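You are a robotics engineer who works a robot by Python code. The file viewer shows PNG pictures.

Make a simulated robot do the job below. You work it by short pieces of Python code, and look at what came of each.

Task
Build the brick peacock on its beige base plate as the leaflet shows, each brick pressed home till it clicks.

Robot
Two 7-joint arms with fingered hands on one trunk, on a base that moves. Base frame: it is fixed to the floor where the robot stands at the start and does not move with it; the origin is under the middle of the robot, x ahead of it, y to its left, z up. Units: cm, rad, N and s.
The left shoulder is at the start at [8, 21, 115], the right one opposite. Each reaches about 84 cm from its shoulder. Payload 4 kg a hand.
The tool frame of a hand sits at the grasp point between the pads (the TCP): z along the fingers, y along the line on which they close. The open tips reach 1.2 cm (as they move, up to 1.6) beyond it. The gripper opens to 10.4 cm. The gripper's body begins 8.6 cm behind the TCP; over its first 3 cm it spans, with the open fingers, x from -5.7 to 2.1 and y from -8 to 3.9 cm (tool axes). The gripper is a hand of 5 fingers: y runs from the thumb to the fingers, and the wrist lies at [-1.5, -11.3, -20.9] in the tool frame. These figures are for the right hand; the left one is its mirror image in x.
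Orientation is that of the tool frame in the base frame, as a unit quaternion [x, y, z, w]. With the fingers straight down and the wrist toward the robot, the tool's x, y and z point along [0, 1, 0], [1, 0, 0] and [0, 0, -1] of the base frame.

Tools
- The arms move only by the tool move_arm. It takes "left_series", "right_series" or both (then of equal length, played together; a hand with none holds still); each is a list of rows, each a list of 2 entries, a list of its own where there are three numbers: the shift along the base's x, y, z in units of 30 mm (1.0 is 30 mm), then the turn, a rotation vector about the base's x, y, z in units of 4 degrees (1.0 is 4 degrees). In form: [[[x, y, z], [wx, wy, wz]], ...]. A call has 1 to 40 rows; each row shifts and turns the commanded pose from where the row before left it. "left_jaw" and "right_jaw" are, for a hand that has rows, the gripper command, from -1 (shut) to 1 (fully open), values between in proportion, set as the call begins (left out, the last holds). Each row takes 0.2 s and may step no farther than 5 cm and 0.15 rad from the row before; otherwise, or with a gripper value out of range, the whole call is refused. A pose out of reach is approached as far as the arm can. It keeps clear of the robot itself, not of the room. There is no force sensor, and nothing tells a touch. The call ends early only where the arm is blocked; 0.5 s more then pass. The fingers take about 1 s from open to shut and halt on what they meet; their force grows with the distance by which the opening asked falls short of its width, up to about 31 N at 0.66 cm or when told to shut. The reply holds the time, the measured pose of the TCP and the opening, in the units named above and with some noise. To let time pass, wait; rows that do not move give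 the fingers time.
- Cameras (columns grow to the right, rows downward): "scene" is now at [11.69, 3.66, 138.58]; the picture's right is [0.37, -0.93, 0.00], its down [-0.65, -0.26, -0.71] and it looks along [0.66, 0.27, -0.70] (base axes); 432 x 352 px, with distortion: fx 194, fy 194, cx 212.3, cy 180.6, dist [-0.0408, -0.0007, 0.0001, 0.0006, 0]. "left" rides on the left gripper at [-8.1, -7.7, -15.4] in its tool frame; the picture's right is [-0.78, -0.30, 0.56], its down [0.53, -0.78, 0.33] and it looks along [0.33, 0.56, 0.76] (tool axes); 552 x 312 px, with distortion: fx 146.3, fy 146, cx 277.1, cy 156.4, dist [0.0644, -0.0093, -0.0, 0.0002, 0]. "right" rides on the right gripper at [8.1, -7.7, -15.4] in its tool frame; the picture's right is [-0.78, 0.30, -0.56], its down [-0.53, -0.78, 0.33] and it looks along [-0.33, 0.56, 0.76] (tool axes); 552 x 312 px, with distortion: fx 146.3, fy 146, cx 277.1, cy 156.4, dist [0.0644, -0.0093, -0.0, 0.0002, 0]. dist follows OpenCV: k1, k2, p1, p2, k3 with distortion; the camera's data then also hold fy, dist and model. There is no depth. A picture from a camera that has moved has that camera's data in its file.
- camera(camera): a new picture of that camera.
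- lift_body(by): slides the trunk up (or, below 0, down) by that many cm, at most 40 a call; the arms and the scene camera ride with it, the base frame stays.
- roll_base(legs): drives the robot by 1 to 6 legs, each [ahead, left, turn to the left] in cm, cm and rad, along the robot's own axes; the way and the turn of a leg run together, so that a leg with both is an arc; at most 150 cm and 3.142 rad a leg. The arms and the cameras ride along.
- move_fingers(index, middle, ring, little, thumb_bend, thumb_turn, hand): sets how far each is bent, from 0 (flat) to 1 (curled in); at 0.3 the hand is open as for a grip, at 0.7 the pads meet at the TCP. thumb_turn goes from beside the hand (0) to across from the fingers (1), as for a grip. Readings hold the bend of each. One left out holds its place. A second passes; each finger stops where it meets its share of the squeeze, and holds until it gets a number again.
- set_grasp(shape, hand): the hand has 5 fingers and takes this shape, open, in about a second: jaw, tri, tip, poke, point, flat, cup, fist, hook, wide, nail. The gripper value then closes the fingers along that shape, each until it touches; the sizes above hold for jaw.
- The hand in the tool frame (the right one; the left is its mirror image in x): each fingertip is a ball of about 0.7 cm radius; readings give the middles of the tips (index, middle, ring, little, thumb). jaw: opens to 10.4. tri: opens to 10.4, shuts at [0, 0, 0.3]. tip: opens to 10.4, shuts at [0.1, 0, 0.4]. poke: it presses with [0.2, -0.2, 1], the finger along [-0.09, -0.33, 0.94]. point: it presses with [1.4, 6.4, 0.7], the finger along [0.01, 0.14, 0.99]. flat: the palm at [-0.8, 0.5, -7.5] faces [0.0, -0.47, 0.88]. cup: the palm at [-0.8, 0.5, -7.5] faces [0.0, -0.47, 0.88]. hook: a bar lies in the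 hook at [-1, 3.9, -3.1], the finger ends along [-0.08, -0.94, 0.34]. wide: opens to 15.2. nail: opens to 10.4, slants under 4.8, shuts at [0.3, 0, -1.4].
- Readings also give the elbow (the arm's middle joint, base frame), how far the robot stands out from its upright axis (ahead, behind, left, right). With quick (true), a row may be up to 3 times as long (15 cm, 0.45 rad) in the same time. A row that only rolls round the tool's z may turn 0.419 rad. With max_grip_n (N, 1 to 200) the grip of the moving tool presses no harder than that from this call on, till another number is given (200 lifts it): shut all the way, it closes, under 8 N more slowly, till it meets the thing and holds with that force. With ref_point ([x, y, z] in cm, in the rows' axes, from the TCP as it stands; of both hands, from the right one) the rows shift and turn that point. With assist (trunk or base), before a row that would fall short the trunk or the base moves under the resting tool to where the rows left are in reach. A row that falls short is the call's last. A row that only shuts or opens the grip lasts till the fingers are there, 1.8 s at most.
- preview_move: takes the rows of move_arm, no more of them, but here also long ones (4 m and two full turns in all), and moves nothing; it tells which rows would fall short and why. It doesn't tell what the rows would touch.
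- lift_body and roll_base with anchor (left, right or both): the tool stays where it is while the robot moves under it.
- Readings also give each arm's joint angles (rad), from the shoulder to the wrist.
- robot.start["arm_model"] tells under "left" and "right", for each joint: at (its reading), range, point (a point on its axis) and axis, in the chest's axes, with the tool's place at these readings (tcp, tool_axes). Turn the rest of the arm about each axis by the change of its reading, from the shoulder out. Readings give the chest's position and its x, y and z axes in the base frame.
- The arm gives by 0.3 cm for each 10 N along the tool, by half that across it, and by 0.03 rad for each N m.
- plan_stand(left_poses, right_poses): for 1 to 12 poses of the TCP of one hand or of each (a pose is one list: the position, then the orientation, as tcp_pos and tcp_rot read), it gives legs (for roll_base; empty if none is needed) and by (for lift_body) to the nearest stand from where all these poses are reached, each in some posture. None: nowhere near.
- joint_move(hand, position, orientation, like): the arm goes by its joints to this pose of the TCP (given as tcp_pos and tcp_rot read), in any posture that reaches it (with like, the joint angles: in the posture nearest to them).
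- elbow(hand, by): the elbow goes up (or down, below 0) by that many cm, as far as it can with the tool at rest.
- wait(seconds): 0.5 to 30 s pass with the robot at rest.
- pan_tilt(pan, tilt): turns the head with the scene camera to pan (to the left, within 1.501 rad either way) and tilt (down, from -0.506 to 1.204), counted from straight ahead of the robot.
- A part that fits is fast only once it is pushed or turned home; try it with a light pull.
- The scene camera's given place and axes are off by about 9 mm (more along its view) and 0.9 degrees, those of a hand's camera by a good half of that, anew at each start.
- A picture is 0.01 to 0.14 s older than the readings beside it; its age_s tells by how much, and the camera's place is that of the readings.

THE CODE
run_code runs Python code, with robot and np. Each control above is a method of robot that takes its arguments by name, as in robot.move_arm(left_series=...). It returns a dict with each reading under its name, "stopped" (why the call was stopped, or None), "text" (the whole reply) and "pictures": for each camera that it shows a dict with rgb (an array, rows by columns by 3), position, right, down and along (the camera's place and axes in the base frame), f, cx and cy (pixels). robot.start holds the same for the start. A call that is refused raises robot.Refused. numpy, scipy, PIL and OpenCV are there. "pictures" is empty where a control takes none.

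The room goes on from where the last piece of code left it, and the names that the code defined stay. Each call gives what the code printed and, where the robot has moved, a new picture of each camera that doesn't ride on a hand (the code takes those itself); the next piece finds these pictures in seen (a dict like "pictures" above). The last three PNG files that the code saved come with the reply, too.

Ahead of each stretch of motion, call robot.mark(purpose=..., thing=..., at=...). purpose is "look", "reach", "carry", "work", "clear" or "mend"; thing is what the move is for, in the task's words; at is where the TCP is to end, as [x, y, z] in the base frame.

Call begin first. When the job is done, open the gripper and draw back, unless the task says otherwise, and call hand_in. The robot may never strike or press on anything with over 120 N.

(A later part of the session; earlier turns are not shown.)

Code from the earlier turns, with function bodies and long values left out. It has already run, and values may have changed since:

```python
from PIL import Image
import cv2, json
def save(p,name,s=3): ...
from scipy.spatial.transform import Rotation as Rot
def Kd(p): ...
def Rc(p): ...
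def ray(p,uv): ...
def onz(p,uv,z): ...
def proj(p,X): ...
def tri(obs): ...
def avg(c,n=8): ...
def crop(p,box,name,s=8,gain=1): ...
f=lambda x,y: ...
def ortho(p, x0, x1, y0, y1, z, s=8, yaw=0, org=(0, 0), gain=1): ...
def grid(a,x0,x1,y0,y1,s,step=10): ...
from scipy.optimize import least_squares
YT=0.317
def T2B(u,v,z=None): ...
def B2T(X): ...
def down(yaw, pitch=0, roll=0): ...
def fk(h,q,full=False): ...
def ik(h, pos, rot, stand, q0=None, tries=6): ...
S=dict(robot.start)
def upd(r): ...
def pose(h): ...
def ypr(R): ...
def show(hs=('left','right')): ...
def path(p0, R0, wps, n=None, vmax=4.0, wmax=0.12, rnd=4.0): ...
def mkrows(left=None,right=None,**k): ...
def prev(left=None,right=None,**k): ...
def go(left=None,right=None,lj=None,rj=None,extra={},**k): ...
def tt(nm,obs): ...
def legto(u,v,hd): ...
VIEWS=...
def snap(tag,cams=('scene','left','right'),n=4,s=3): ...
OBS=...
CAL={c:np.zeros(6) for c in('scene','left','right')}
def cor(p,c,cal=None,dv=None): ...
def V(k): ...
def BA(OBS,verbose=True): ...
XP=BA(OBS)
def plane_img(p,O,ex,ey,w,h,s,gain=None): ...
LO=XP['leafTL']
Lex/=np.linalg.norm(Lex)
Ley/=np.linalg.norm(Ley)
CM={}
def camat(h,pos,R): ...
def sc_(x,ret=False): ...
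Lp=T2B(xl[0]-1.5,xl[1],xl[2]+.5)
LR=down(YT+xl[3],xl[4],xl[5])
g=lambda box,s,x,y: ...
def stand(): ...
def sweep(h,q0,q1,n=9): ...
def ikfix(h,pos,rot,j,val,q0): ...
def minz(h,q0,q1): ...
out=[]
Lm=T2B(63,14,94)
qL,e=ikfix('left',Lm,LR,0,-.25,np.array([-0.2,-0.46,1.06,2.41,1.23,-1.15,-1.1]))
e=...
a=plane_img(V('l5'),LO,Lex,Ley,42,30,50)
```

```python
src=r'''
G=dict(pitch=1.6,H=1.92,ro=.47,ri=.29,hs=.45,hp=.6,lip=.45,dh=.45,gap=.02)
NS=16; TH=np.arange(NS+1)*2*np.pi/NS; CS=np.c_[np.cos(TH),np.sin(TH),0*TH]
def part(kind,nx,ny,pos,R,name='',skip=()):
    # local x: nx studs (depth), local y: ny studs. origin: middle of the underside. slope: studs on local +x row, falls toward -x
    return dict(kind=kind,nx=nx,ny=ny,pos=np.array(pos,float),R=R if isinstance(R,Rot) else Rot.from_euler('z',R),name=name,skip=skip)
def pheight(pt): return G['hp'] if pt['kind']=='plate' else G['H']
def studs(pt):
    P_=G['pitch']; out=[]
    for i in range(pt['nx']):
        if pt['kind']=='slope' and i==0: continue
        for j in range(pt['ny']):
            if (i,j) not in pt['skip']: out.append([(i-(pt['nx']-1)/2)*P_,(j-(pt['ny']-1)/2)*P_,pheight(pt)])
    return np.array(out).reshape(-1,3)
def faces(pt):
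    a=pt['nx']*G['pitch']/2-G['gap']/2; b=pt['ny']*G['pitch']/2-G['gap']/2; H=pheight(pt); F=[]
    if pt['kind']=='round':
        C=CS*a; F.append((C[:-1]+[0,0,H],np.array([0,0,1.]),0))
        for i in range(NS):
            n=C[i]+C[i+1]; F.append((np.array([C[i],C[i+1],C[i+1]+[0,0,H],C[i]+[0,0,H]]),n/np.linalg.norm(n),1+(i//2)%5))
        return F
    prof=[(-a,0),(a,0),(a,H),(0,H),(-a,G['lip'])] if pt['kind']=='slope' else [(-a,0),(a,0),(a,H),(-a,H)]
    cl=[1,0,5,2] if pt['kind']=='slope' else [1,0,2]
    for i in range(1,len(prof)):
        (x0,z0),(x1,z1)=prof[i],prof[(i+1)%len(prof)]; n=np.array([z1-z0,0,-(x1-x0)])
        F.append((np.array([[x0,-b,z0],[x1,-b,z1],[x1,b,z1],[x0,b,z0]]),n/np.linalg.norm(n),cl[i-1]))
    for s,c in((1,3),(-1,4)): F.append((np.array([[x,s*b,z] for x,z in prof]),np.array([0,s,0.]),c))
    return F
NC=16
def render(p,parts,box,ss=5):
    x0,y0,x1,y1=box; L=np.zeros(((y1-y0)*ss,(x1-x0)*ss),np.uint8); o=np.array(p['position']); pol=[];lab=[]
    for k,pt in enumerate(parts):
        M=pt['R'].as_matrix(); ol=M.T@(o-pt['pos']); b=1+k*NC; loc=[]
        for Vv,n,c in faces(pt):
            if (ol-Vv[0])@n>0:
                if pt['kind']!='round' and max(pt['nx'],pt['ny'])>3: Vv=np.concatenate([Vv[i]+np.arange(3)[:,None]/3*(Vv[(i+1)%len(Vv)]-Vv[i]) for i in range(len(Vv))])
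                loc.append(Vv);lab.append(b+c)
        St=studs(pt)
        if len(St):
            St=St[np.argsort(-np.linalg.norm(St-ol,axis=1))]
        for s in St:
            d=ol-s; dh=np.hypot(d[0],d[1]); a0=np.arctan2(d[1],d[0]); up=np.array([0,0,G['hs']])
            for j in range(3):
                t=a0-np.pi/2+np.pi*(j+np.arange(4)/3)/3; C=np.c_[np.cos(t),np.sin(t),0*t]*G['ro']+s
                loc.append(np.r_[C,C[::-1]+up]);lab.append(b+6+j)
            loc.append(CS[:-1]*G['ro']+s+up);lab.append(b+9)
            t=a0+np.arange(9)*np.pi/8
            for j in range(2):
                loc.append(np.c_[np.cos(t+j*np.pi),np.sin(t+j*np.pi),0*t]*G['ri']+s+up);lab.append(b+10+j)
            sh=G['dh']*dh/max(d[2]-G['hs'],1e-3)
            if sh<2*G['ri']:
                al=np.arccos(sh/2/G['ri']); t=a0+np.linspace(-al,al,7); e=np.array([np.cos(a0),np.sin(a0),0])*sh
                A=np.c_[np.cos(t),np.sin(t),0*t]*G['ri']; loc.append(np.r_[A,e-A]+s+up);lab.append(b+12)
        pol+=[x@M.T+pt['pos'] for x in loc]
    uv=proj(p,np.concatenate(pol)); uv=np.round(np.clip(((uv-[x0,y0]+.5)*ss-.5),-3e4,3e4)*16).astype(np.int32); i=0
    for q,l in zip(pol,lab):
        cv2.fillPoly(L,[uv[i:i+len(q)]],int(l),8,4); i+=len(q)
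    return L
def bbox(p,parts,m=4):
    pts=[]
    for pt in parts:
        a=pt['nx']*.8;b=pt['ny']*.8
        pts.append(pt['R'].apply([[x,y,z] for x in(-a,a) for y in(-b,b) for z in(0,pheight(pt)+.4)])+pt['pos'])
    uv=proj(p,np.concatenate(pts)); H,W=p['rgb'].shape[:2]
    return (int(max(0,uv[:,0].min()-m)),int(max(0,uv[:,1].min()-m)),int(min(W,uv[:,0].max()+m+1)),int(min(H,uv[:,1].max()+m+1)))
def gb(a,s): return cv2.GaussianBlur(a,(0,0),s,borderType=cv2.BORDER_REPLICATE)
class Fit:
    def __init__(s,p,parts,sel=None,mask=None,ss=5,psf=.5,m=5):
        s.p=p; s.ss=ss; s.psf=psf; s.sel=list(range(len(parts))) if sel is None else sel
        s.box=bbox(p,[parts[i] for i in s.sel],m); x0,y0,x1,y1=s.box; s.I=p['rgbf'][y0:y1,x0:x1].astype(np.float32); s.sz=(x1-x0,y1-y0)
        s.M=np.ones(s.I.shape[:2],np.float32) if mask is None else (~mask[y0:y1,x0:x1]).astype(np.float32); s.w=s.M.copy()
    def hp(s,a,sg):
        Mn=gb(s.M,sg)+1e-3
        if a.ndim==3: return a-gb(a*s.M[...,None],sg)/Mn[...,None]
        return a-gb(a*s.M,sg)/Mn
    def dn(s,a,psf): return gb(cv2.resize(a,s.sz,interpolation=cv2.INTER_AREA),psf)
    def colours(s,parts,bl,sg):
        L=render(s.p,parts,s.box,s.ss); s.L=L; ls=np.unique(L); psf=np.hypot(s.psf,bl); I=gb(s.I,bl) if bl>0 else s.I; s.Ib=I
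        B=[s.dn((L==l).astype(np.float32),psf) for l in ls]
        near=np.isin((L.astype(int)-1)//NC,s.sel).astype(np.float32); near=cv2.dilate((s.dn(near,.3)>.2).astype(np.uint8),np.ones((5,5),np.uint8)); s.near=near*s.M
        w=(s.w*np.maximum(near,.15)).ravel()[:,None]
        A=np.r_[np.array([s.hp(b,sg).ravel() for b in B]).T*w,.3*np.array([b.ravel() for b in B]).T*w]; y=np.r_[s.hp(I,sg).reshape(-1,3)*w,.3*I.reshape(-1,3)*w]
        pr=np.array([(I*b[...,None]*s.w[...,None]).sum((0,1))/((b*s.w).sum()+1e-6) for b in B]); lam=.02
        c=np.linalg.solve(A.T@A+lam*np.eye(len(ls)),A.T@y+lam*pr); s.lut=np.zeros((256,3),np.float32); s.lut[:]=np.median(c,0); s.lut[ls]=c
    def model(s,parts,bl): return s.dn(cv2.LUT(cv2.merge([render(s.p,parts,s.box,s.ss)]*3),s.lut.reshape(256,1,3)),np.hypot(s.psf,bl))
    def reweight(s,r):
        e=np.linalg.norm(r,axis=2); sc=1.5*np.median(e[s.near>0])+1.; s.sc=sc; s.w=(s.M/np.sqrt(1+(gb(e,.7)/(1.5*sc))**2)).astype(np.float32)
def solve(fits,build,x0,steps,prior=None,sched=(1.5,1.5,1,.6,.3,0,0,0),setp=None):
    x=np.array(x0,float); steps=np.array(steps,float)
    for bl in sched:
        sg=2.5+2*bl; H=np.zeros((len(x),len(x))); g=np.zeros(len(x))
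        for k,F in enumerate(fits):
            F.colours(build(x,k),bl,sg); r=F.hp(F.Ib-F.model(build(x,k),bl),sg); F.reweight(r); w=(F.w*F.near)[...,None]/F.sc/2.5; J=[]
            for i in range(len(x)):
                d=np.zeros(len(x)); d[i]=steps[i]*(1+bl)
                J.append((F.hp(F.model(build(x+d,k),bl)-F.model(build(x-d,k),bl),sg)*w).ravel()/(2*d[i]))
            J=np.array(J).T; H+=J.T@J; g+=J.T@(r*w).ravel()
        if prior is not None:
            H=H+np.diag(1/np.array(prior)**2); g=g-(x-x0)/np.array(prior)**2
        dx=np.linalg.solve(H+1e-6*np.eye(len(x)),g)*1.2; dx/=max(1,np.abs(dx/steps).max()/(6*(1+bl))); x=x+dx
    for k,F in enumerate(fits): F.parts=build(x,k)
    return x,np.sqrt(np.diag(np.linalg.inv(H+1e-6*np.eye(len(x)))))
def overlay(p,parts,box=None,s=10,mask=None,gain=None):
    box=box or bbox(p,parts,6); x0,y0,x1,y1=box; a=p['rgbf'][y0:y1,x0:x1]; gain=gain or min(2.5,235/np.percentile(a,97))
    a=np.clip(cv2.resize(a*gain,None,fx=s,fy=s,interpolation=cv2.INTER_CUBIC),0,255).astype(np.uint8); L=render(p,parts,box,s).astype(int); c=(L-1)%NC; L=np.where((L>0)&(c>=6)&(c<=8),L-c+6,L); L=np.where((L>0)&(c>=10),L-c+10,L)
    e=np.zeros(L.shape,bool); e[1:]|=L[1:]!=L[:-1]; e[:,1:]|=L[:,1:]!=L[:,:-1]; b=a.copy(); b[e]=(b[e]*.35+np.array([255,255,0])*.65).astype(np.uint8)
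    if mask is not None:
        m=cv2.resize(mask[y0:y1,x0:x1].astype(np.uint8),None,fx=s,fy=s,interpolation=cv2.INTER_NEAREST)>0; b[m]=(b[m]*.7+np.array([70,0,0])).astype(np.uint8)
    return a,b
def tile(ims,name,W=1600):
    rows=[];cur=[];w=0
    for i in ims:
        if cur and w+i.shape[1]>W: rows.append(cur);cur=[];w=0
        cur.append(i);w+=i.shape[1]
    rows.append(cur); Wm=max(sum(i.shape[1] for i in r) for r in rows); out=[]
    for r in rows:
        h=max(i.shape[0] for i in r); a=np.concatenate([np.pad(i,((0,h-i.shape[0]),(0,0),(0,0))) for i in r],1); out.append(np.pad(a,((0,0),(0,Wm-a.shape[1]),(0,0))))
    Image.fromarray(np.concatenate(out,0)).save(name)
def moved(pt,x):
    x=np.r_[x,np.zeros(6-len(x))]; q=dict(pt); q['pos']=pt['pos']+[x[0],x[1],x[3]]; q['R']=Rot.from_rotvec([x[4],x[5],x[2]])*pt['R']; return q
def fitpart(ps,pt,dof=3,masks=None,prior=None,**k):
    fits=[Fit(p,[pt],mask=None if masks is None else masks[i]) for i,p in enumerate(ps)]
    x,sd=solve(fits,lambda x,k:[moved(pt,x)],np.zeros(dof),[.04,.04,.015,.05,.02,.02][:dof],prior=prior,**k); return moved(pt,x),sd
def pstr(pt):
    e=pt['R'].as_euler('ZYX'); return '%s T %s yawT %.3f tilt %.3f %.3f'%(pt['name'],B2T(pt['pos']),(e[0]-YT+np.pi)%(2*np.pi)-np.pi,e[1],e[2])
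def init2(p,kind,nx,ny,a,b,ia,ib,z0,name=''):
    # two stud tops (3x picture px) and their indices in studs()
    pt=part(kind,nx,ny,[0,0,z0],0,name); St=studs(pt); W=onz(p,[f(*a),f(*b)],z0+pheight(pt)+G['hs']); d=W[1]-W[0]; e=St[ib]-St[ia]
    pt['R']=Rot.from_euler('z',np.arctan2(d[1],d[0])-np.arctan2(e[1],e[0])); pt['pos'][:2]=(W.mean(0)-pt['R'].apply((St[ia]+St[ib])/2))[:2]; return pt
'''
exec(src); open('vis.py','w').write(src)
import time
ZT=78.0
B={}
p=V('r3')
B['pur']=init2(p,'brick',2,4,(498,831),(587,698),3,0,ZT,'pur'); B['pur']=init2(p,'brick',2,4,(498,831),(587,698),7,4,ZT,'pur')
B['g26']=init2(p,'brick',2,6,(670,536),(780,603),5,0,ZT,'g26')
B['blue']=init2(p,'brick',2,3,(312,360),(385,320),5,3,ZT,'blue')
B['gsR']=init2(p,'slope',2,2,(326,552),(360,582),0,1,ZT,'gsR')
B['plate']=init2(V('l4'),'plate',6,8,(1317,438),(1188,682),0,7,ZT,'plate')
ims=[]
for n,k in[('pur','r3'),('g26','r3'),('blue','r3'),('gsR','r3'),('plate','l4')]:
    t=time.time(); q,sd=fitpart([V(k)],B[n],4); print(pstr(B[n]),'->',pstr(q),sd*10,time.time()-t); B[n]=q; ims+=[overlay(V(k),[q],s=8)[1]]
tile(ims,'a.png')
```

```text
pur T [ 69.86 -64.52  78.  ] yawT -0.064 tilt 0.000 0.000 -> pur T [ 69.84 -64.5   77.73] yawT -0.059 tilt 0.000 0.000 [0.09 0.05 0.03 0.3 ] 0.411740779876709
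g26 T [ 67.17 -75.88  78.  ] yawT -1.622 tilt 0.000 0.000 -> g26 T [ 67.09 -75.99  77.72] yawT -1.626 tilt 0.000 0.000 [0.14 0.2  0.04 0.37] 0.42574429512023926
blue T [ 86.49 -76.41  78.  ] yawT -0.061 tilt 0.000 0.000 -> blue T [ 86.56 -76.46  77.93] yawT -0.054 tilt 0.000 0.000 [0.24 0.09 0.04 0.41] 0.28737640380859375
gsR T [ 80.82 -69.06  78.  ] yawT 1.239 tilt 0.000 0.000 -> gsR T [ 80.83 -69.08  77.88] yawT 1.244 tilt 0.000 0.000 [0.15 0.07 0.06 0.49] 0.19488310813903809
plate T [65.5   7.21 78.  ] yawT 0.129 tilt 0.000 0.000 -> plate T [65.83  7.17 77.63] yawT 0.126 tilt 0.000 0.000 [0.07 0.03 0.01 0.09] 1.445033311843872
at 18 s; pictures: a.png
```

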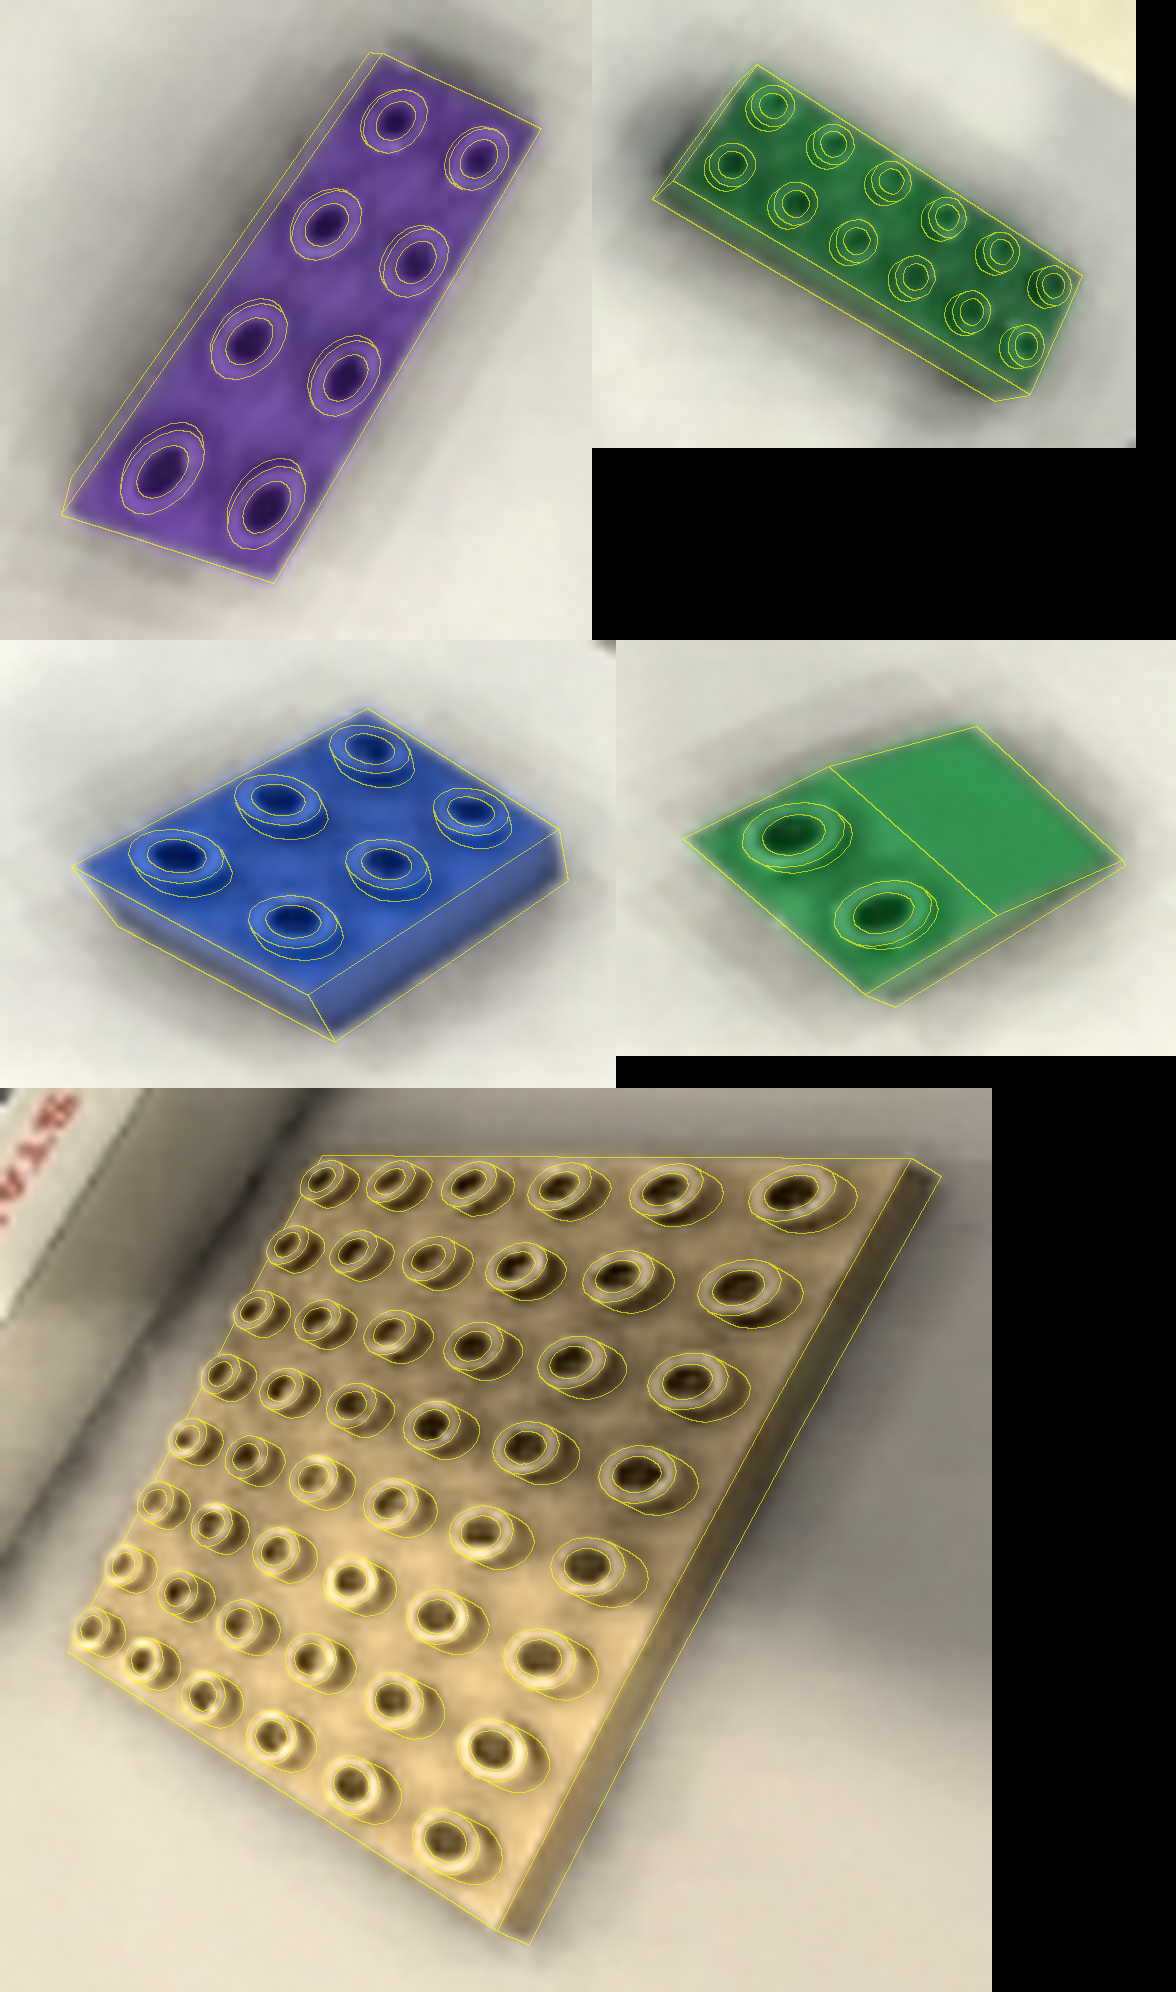

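```python
for i in range(3):
    r=robot.camera(camera='right'); print(r['text'][:200].replace('\n',' | '), r['pictures']['right']['position'])
print(r.keys())
for k,(c,p) in VIEWS.items():
    if c!='scene' and 'S' in p:
        tp=np.array(p['S'][c+'_tcp_pos']); tR=Rot.from_quat(p['S'][c+'_tcp_rot']).as_matrix()
        print(k,tR.T@(p['position']-tp),1000*Rot.from_matrix(CM[c][1].T@tR.T@Rc(p)).as_rotvec())
G0=dict(G); keys=['hp','hs','ro','ri','dh']
F=Fit(V('l4'),[B['plate']])
def build(x,k):
    for i,kk in enumerate(keys): G[kk]=G0[kk]+x[6+i]
    return [moved(B['plate'],x[:6])]
x,sd=solve([F],build,np.zeros(11),[.04,.04,.01,.05,.01,.01,.04,.04,.03,.03,.05],sched=(.3,0,0,0,0,0,0,0)); print(x,sd,pstr(build(x,0)[0]),G)
G1=dict(G); keys=['H','hs','ro','ri','lip','gap']; ns=['pur','g26','blue','gsR']; G0=dict(G)
Fs=[Fit(V('r3'),[B[n]]) for n in ns]
def build(x,k):
    for i,kk in enumerate(keys): G[kk]=G0[kk]+x[13+i]
    return [moved(B[ns[k]],np.r_[x[3*k:3*k+3],x[12]])]
x,sd=solve(Fs,build,np.zeros(19),[.04,.04,.015]*4+[.05,.05,.04,.03,.03,.05,.05],sched=(.3,0,0,0,0,0,0,0)); print(x,sd,[pstr(build(x,k)[0]) for k in range(4)],G)
```

```text
taken [ 91.63 -40.8  105.52]
taken [ 91.63 -40.8  105.52]
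taken [ 91.63 -40.8  105.52]
dict_keys(['stopped', 'text', 'taken', 'pictures'])
l2 [ -8.05  -7.66 -15.25] [ 0.  0. -0.]
r2 [  8.11  -7.73 -15.49] [ 0.  0. -0.]
r3 [  8.    -7.71 -15.52] [1.95 0.05 3.36]
l4 [ -7.98  -7.84 -15.39] [ 2.18 -2.56  3.14]
l5 [ -8.07  -7.87 -15.45] [2.21 0.78 0.93]
[ 0.02  0.01  0.   -0.06  0.   -0.    0.07 -0.03 -0.   -0.02 -0.23] [0.01 0.   0.   0.01 0.   0.   0.01 0.01 0.   0.   0.02] plate T [65.85  7.17 77.57] yawT 0.128 tilt -0.005 0.002 {'pitch': 1.6, 'H': 1.92, 'ro': np.float64(0.469702769842404), 'ri': np.float64(0.27083303512889334), 'hs': np.float64(0.4214215261423612), 'hp': np.float64(0.6683383104410784), 'lip': 0.45, 'dh': np.float64(0.21735587602118517), 'gap': 0.02}
[-0.01  0.01 -0.   -0.01 -0.   -0.   -0.01 -0.    0.   -0.01  0.02  0.   -0.04  0.1   0.    0.02 -0.02  0.47  0.1 ] [0.01 0.   0.   0.01 0.01 0.   0.01 0.01 0.   0.01 0.   0.   0.04 0.04 0.01 0.01 0.   0.08 0.01] ['pur T [ 69.84 -64.49  77.69] yawT -0.060 tilt 0.000 0.000', 'g26 T [ 67.08 -75.99  77.68] yawT -1.627 tilt 0.000 0.000', 'blue T [ 86.55 -76.45  77.89] yawT -0.050 tilt 0.000 0.000', 'gsR T [ 80.82 -69.05  77.84] yawT 1.247 tilt 0.000 0.000'] {'pitch': 1.6, 'H': np.float64(2.0180802817659966), 'ro': np.float64(0.4938120278852752), 'ri': np.float64(0.25536094799057646), 'hs': np.float64(0.42258411784601024), 'hp': np.float64(0.6683383104410784), 'lip': np.float64(0.9177940315554491), 'dh': np.float64(0.21735587602118517), 'gap': np.float64(0.11665911622296098)}
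at 18 s; pictures: none, as the robot has not moved
```

```python
def lin(p,gm=2.2):
    q=dict(p); a=(p['rgbf']/255)**gm; q['rgbf']=a*140/np.percentile(a,70); return q
for gm in(1.6,2.2):
    G.update(H=1.92,ro=.47,ri=.27,hs=.44,hp=.64,lip=.6,dh=.3,gap=.04); G0=dict(G)
    Fs=[Fit(lin(V('r3'),gm),[B[n]],ss=7) for n in ns]
    x,sd=solve(Fs,build,np.zeros(19),[.04,.04,.015]*4+[.05,.05,.04,.03,.03,.05,.05],sched=(.3,0,0,0,0,0,0,0)); print([pstr(build(x,k)[0]) for k in range(4)],{k:round(float(v),3) for k,v in G.items()})
G.update(H=1.92,ro=.475,ri=.265,hs=.43,hp=.64,lip=.6,dh=.3,gap=.08)
crop(V('l4'),(295,205,340,250),'a.png',16,1.8)
```

```text
['pur T [ 69.84 -64.49  77.67] yawT -0.060 tilt 0.000 0.000', 'g26 T [ 67.08 -75.99  77.67] yawT -1.627 tilt 0.000 0.000', 'blue T [ 86.54 -76.45  77.88] yawT -0.051 tilt 0.000 0.000', 'gsR T [ 80.82 -69.05  77.83] yawT 1.246 tilt 0.000 0.000'] {'pitch': 1.6, 'H': 2.072, 'ro': 0.493, 'ri': 0.267, 'hs': 0.398, 'hp': 0.64, 'lip': 0.983, 'dh': 0.3, 'gap': 0.095}
['pur T [ 69.85 -64.49  77.65] yawT -0.059 tilt 0.000 0.000', 'g26 T [ 67.08 -76.    77.64] yawT -1.628 tilt 0.000 0.000', 'blue T [ 86.55 -76.45  77.85] yawT -0.052 tilt 0.000 0.000', 'gsR T [ 80.82 -69.06  77.8 ] yawT 1.244 tilt 0.000 0.000'] {'pitch': 1.6, 'H': 2.076, 'ro': 0.489, 'ri': 0.275, 'hs': 0.413, 'hp': 0.64, 'lip': 1.031, 'dh': 0.3, 'gap': 0.057}
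at 18 s; pictures: a.png
```

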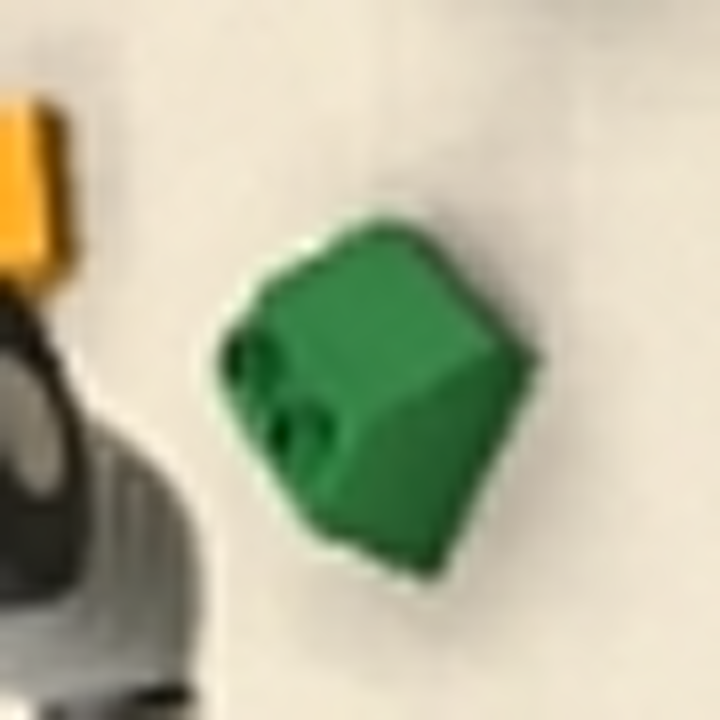

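```python
p=V('l2')
B['teal1']=init2(p,'brick',2,4,(1404,447),(1440,379),7,4,ZT,'teal1')
B['teal2']=init2(p,'brick',2,4,(1464,194),(1548,130),7,4,ZT,'teal2')
B['gsL']=init2(V('l4'),'slope',2,2,(932,683),(941,696),0,1,ZT,'gsL')
B['orange']=init2(V('l4'),'brick',2,2,(1033,868),(1056,850),3,1,ZT,'orange')
ims=[]
for n,ks in[('teal1',['l4']),('teal2',['l2']),('gsL',['l4']),('orange',['l2'])]:
    q,sd=fitpart([V(k) for k in ks],B[n],4,prior=[1,1,.3,.3]); print(pstr(B[n]),'->',pstr(q),sd*10); B[n]=q; ims+=[overlay(V(k),[q],s=9)[1] for k in ks]
tile(ims,'a.png')
G0=dict(G); keys=['H','lip','gap']; n2=['teal1','gsL']
Fs=[Fit(V('l4'),[B[n]],ss=7) for n in n2]
def build(x,k):
    for i,kk in enumerate(keys): G[kk]=G0[kk]+x[8+i]
    return [moved(B[n2[k]],x[4*k:4*k+4])]
x,sd=solve(Fs,build,np.zeros(11),[.04,.04,.015,.05]*2+[.05]*3,sched=(.3,0,0,0,0,0,0,0),prior=[1,1,.3,.1]*2+[1]*3); print(x,sd,G); G.update(G0)
```

```text
teal1 T [62.35 -8.91 78.  ] yawT 0.615 tilt 0.000 0.000 -> teal1 T [62.5  -8.74 77.71] yawT 0.624 tilt 0.000 0.000 [0.31 0.19 0.03 0.33]
teal2 T [ 73.84 -21.86  78.  ] yawT 0.192 tilt 0.000 0.000 -> teal2 T [ 73.76 -21.83  78.  ] yawT 0.186 tilt 0.000 0.000 [0.22 0.21 0.05 0.32]
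gsL T [71.95 22.08 78.  ] yawT 1.706 tilt 0.000 0.000 -> gsL T [72.64 22.47 77.78] yawT 1.701 tilt 0.000 0.000 [0.3  0.39 0.09 0.32]
orange T [61.39 21.54 78.  ] yawT 1.332 tilt 0.000 0.000 -> orange T [60.75 21.46 78.04] yawT 1.263 tilt 0.000 0.000 [0.61 0.61 0.28 1.3 ]
[ 0.22  0.08 -0.   -0.03  0.07  0.1  -0.   -0.06 -0.07  0.03 -0.  ] [0.02 0.01 0.   0.02 0.03 0.05 0.01 0.04 0.01 0.07 0.01] {'pitch': 1.6, 'H': np.float64(1.8472348922241435), 'ro': 0.475, 'ri': 0.265, 'hs': 0.43, 'hp': 0.64, 'lip': np.float64(0.6312616372258041), 'dh': 0.3, 'gap': np.float64(0.07852420472627089)}
at 18 s; pictures: a.png
```

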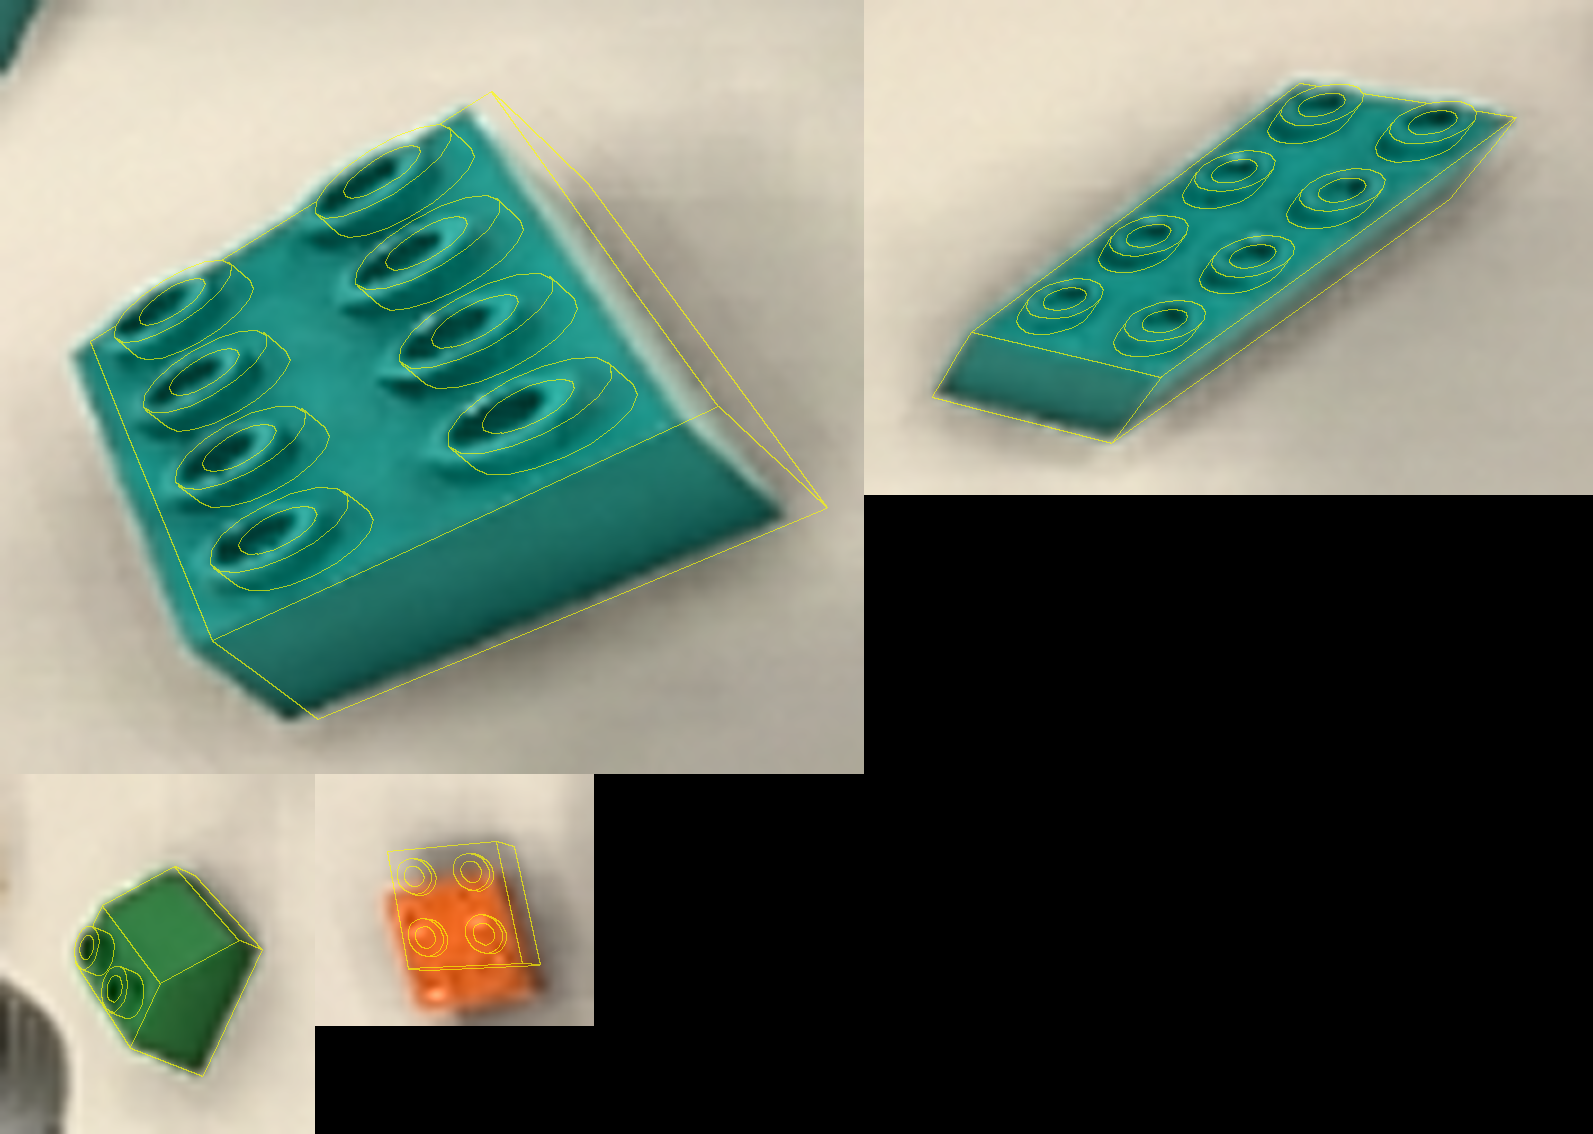

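```python
src2=r'''
def solve(fits,build,x0,steps,prior=None,sched=(2,1,.4,0),its=5):
    x=np.array(x0,float); steps=np.array(steps,float)
    for bl in sched:
      for it in range(its):
        sg=2.5+3*bl; H=np.zeros((len(x),len(x))); g=np.zeros(len(x))
        for k,F in enumerate(fits):
            F.colours(build(x,k),bl,sg); r=F.hp(F.Ib-F.model(build(x,k),bl),sg); F.reweight(r)
            if bl>.5: F.w=np.sqrt(F.w)
            w=(F.w*F.near)[...,None]/F.sc/2.5/(1+bl); J=[]; p0=build(x,k)
            for i in range(len(x)):
                d=np.zeros(len(x)); d[i]=steps[i]*(1+bl); pa=build(x+d,k)
                if len(x)>6 and all(np.array_equal(a['pos'],b['pos']) and np.array_equal(a['R'].as_quat(),b['R'].as_quat()) for a,b in zip(pa,p0)): J.append(np.zeros(r.size)); continue
                J.append((F.hp(F.model(pa,bl)-F.model(build(x-d,k),bl),sg)*w).ravel()/(2*d[i]))
            J=np.array(J).T; H+=J.T@J; g+=J.T@(r*w).ravel()
        if prior is not None:
            H=H+np.diag(1/np.array(prior)**2); g=g-(x-x0)/np.array(prior)**2
        dx=np.linalg.solve(H+1e-6*np.eye(len(x)),g)*1.3; dx/=max(1,np.abs(dx/steps).max()/(5*(1+bl))); x=x+dx
        if np.abs(dx/steps).max()<.15+.5*bl: break
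    for k,F in enumerate(fits): F.parts=build(x,k)
    return x,np.sqrt(np.diag(np.linalg.inv(H+1e-6*np.eye(len(x)))))
'''
exec(src2); open('vis.py','a').write(src2)
B['orange']['pos']=T2B(59.9,21.85,77.8)
PAIRS={'plate':['l4','l2','s3','l0','r0','s1'],'teal1':['l4','l2','s3','r0','l0'],'teal2':['l2','s3','r0','l0'],'gsL':['l4','l2','s3','r0'],'orange':['l2','s3','r0'],'pur':['r3','r2','r1'],'g26':['r3','r1'],'blue':['r3','r1'],'gsR':['r3','r2']}
PO=[];ims=[]
def corners(pt):
    a=pt['nx']*.6;b=pt['ny']*.6; return np.array([[x,y,pheight(pt)] for x in(-a,a) for y in(-b,b)])
def addobs(n,k,q,sig=.2): PO.append((n,k,proj(V(k),q['R'].apply(corners(q))+q['pos']),sig))
for n,ks in PAIRS.items():
    for k in ks:
        q,sd=fitpart([V(k)],B[n],4,prior=[1,1,.1,.3],sched=(1,.4,0) if n=='plate' else (2,1,.4,0)); print(k,pstr(q)); addobs(n,k,q,.25); bx=bbox(V(k),[q],4)
        ims.append(overlay(V(k),[q],bx,s=max(2,int(260/max(bx[2]-bx[0],bx[3]-bx[1]))))[1])
tile(ims,'a.png')
```

```text
l4 plate T [65.8   7.17 77.63] yawT 0.126 tilt 0.000 0.000
l2 plate T [65.48  6.89 77.87] yawT 0.122 tilt 0.000 0.000
s3 plate T [65.55  7.06 77.65] yawT 0.120 tilt 0.000 0.000
l0 plate T [65.65  7.05 77.85] yawT 0.126 tilt 0.000 0.000
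r0 plate T [65.49  6.93 77.77] yawT 0.129 tilt 0.000 0.000
s1 plate T [65.87  7.23 77.33] yawT 0.133 tilt 0.000 0.000
l4 teal1 T [62.76 -8.76 77.58] yawT 0.621 tilt 0.000 0.000
l2 teal1 T [62.41 -8.93 77.96] yawT 0.617 tilt 0.000 0.000
s3 teal1 T [62.41 -8.89 77.9 ] yawT 0.614 tilt 0.000 0.000
r0 teal1 T [62.53 -9.12 77.59] yawT 0.623 tilt 0.000 0.000
l0 teal1 T [62.72 -9.11 77.68] yawT 0.620 tilt 0.000 0.000
l2 teal2 T [ 73.76 -21.83  78.01] yawT 0.186 tilt 0.000 0.000
s3 teal2 T [ 73.86 -21.81  77.81] yawT 0.198 tilt 0.000 0.000
r0 teal2 T [ 73.73 -21.8   78.05] yawT 0.195 tilt 0.000 0.000
l0 teal2 T [ 73.88 -21.76  78.02] yawT 0.195 tilt 0.000 0.000
l4 gsL T [72.73 22.54 77.7 ] yawT 1.714 tilt 0.000 0.000
l2 gsL T [72.53 22.25 77.77] yawT 1.703 tilt 0.000 0.000
s3 gsL T [72.55 22.45 77.82] yawT 1.733 tilt 0.000 0.000
r0 gsL T [72.42 22.31 77.8 ] yawT 1.702 tilt 0.000 0.000
l2 orange T [59.85 21.81 77.93] yawT 1.373 tilt 0.000 0.000
s3 orange T [59.91 21.95 77.79] yawT 1.368 tilt 0.000 0.000
r0 orange T [59.71 21.85 77.93] yawT 1.373 tilt 0.000 0.000
r3 pur T [ 69.83 -64.48  77.7 ] yawT -0.060 tilt 0.000 0.000
r2 pur T [ 70.16 -64.49  77.92] yawT -0.053 tilt 0.000 0.000
r1 pur T [ 70.14 -64.69  77.57] yawT -0.068 tilt 0.000 0.000
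r3 g26 T [ 67.11 -75.94  77.86] yawT -1.625 tilt 0.000 0.000
r1 g26 T [ 67.4  -76.15  77.56] yawT -1.636 tilt 0.000 0.000
r3 blue T [ 86.58 -76.48  77.9 ] yawT -0.052 tilt 0.000 0.000
r1 blue T [ 86.65 -76.47  77.75] yawT -0.027 tilt 0.000 0.000
r3 gsR T [ 80.79 -69.06  78.06] yawT 1.246 tilt 0.000 0.000
r2 gsR T [ 81.05 -69.07  77.98] yawT 1.248 tilt 0.000 0.000
at 18 s; pictures: a.png
```

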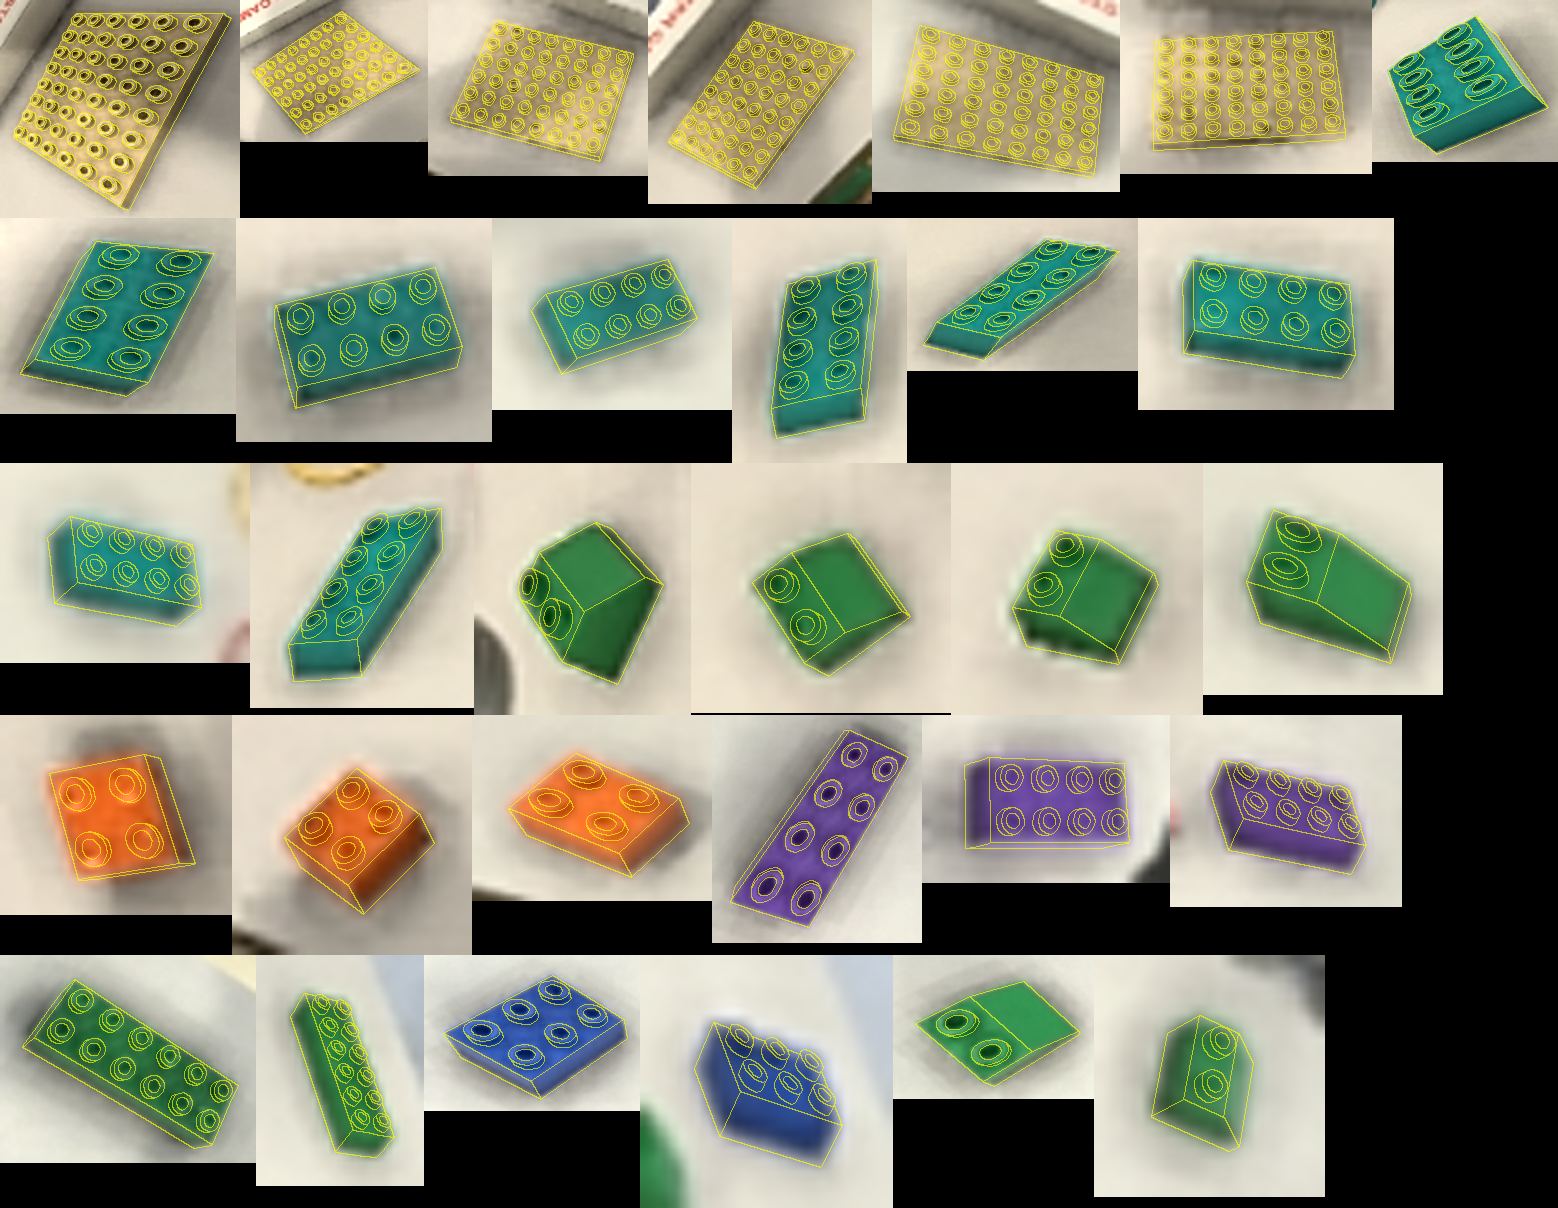

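```python
VIEWS['l0'][1]['S']=dict(robot.start); VIEWS['r0'][1]['S']=dict(robot.start)
VIEWS['r1'][1]['S']={'right_tcp_pos':[41.77,-33.28,104.19],'right_tcp_rot':down(-.496,-.002,.004).as_quat().tolist()}
def tcp_of(k,h=None):
    c,p=VIEWS[k]; h=h or c; return np.array(p['S'][h+'_tcp_pos'],float),Rot.from_quat(p['S'][h+'_tcp_rot'])
for h in('left','right'):
    ts=[];Rs=[]
    for k,(c,p) in VIEWS.items():
        if c==h: tp,tR=tcp_of(k); ts.append(tR.inv().apply(p['position']-tp)); Rs.append((tR.inv()*Rot.from_matrix(Rc(p))).as_quat())
    CM[h]=(np.mean(ts,0),Rot.from_quat(Rs).mean().as_matrix()); print(h,np.mean(ts,0),np.std(ts,0))
MIX=[0.5]
def rawv(k):
    c,p=VIEWS[k]
    if c=='scene': return p
    q=dict(p); t=camat(c,*tcp_of(k)); m=MIX[0]
    for kk in('position','right','down','along'): q[kk]=m*np.array(t[kk])+(1-m)*np.array(p[kk])
    return q
def V(k): return cor(rawv(k),VIEWS[k][0])
def BA2(PO,update=True,svp=.06,svr=.002):
    ns=sorted({o[0] for o in PO}); vk=sorted({o[1] for o in PO}|{k for n in OBS for k in OBS[n]}); cams=list(CAL); raw={k:rawv(k) for k in vk}
    pn=[n for n in OBS if n[0] in 'ljtwp' and n not in('pur','lblue','teal1','teal2') and not n.startswith(('pF','pB'))]
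    idx={k:[i for i,n in enumerate(pn) if k in OBS[n]] for k in vk}; uv={k:np.array([f(*OBS[pn[i]][k]) for i in idx[k]]) for k in vk}
    a=19;b=a+3*len(ns);c_=b+6*len(vk)
    def res(x):
        out=[]; q={k:cor(raw[k],VIEWS[k][0],x[6*cams.index(VIEWS[k][0]):][:6],x[b+6*i:b+6*i+6]) for i,k in enumerate(vk)}
        for n,k,u,sg in PO:
            i=ns.index(n); d=x[a+3*i:a+3*i+3]; pt=B[n]; W=(Rot.from_euler('z',d[2])*pt['R']).apply(corners(pt))+[pt['pos'][0]+d[0],pt['pos'][1]+d[1],x[18]]
            out.append(((proj(q[k],W)-u)/sg).ravel())
        X=x[c_:].reshape(-1,3)
        for k in vk:
            if idx[k]: out.append(((proj(q[k],X[idx[k]])-uv[k])/.5).ravel())
        for i,c in enumerate(cams):
            sg=(.55,.009) if c=='scene' else (.3,.0055); out+= [x[6*i:6*i+3]/sg[0],x[6*i+3:6*i+6]/sg[1]]
        out.append((x[b:c_].reshape(-1,6)/([svp]*3+[svr]*3)).ravel()); return np.concatenate(out)
    r=least_squares(res,np.r_[np.concatenate([CAL[c] for c in cams]),ZT,np.zeros(c_-a),np.array([XP[n] for n in pn]).ravel()],loss='soft_l1',x_scale='jac',max_nfev=12); x=r.x
    sd=np.sqrt(np.diag(np.linalg.inv(r.jac.T@r.jac))); print('cost',r.cost,'ZT',x[18],sd[18],'view rms',x[b:c_].reshape(-1,6)[:,:3].std(),x[b:c_].reshape(-1,6)[:,3:].std())
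    for i,c in enumerate(cams): print(c,x[6*i:6*i+3],np.degrees(x[6*i+3:6*i+6]),'sd',sd[6*i:6*i+3],np.degrees(sd[6*i+3:6*i+6]))
    if update:
        for i,c in enumerate(cams): CAL[c]=x[6*i:6*i+6]
        for i,n in enumerate(ns):
            B[n]=moved(B[n],x[a+3*i:a+3*i+3]); B[n]['pos'][2]=x[18]; print(pstr(B[n]))
    return x[18]
for m in(0,1):
    MIX[0]=m; BA2(PO,False)
MIX[0]=.5; ZT=BA2(PO)
```

```text
left [ -8.05  -7.74 -15.38] [0.05 0.12 0.07]
right [  8.09  -7.75 -15.51] [0.07 0.04 0.12]
cost 47.792669194029244 ZT 77.92270225610623 0.25011880278273224 view rms 0.04934627845400868 0.0009065980661701686
scene [-0.07  0.79  0.17] [0.58 0.98 0.28] sd [0.24 0.31 0.21] [0.2  0.16 0.13]
left [-0.2  -0.24  0.61] [-0.27  0.03  0.14] sd [0.2  0.17 0.22] [0.16 0.14 0.13]
right [ 0.17  0.12 -0.43] [ 0.25 -0.39 -0.03] sd [0.19 0.16 0.22] [0.12 0.15 0.13]
cost 70.6830873540064 ZT 77.95301837940835 0.22967503805039888 view rms 0.04615458059759202 0.0008499240437976629
scene [-0.08  0.82  0.24] [0.6  0.95 0.27] sd [0.25 0.31 0.21] [0.21 0.16 0.14]
left [-0.18 -0.24  0.64] [-0.26  0.01  0.1 ] sd [0.2  0.16 0.2 ] [0.16 0.15 0.13]
right [ 0.19  0.11 -0.43] [ 0.28 -0.4  -0.08] sd [0.18 0.16 0.21] [0.13 0.16 0.13]
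cost 42.93456548908284 ZT 77.90930127931284 0.2477635325733724 view rms 0.04204871854077049 0.0007518654679420747
scene [-0.05  0.71  0.12] [0.57 0.99 0.31] sd [0.24 0.31 0.22] [0.2  0.15 0.13]
left [-0.22 -0.29  0.59] [-0.25  0.01  0.15] sd [0.2  0.16 0.21] [0.15 0.14 0.12]
right [ 0.15  0.08 -0.49] [ 0.22 -0.38  0.  ] sd [0.18 0.16 0.22] [0.12 0.15 0.13]
blue T [ 86.68 -76.49  77.91] yawT -0.054 tilt 0.000 0.000
g26 T [ 67.21 -75.88  77.91] yawT -1.630 tilt 0.000 0.000
gsL T [72.64 22.39 77.91] yawT 1.707 tilt 0.000 0.000
gsR T [ 80.96 -69.06  77.91] yawT 1.242 tilt 0.000 0.000
orange T [59.97 21.99 77.91] yawT 1.370 tilt 0.000 0.000
plate T [65.6   7.02 77.91] yawT 0.124 tilt 0.000 0.000
pur T [ 70.   -64.46  77.91] yawT -0.062 tilt 0.000 0.000
teal1 T [62.51 -8.89 77.91] yawT 0.618 tilt 0.000 0.000
teal2 T [ 73.91 -21.86  77.91] yawT 0.187 tilt 0.000 0.000
at 18 s; pictures: none, as the robot has not moved
```

```python
def cost_of(p,pt):
    F=Fit(p,[pt],m=6); F.box=F.box; F.colours([pt],0,3); r=F.hp(F.Ib-F.model([pt],0),3); return (r**2).sum()
def search(n,kind,u,v,ks):
    best=[]
    for y in np.arange(8)*np.pi/4:
        pt=part(kind,2,2,T2B(u,v,ZT),YT+y,n); q,sd=fitpart([V(k) for k in ks],pt,3,prior=[1,1,.5],sched=(1,.4,0)); best.append((sum(cost_of(V(k),q) for k in ks),q))
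    best.sort(key=lambda x:x[0]); print([(int(c),pstr(q)) for c,q in best[:3]]); return best[0][1]
ims=[]
for n,kind,u,v,ks in[('yel1','slope',83.1,28,['l2','r0','s3']),('yel2','slope',104.5,28.6,['l2','l0','s1']),('lblue','slope',85,38,['r0','s3','l2']),('round','round',70,79,['s1','s4'])]:
    B[n]=search(n,kind,u,v,ks)
    for k in ks: ims+=list(overlay(V(k),[B[n]],s=10))
tile(ims,'a.png')
```

```text
[(303756, 'yel1 T [83.23 28.11 77.91] yawT 1.174 tilt 0.000 0.000'), (305269, 'yel1 T [83.23 28.1  77.91] yawT 1.178 tilt 0.000 0.000'), (515383, 'yel1 T [83.26 28.04 77.91] yawT -0.390 tilt 0.000 0.000')]
[(864906, 'yel2 T [105.05  28.66  77.91] yawT -1.852 tilt 0.000 0.000'), (930137, 'yel2 T [104.71  28.21  77.91] yawT -0.853 tilt 0.000 0.000'), (932504, 'yel2 T [105.17  28.82  77.91] yawT -1.613 tilt 0.000 0.000')]
[(720360, 'lblue T [86.   38.33 77.91] yawT -2.934 tilt 0.000 0.000'), (745518, 'lblue T [85.04 37.8  77.91] yawT 0.889 tilt 0.000 0.000'), (756529, 'lblue T [85.24 38.03 77.91] yawT 0.083 tilt 0.000 0.000')]
[(2378208, 'round T [69.72 78.75 77.91] yawT -0.782 tilt 0.000 0.000'), (2388388, 'round T [69.88 78.61 77.91] yawT 0.109 tilt 0.000 0.000'), (2388388, 'round T [69.88 78.61 77.91] yawT 1.680 tilt 0.000 0.000')]
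at 18 s; pictures: a.png
```

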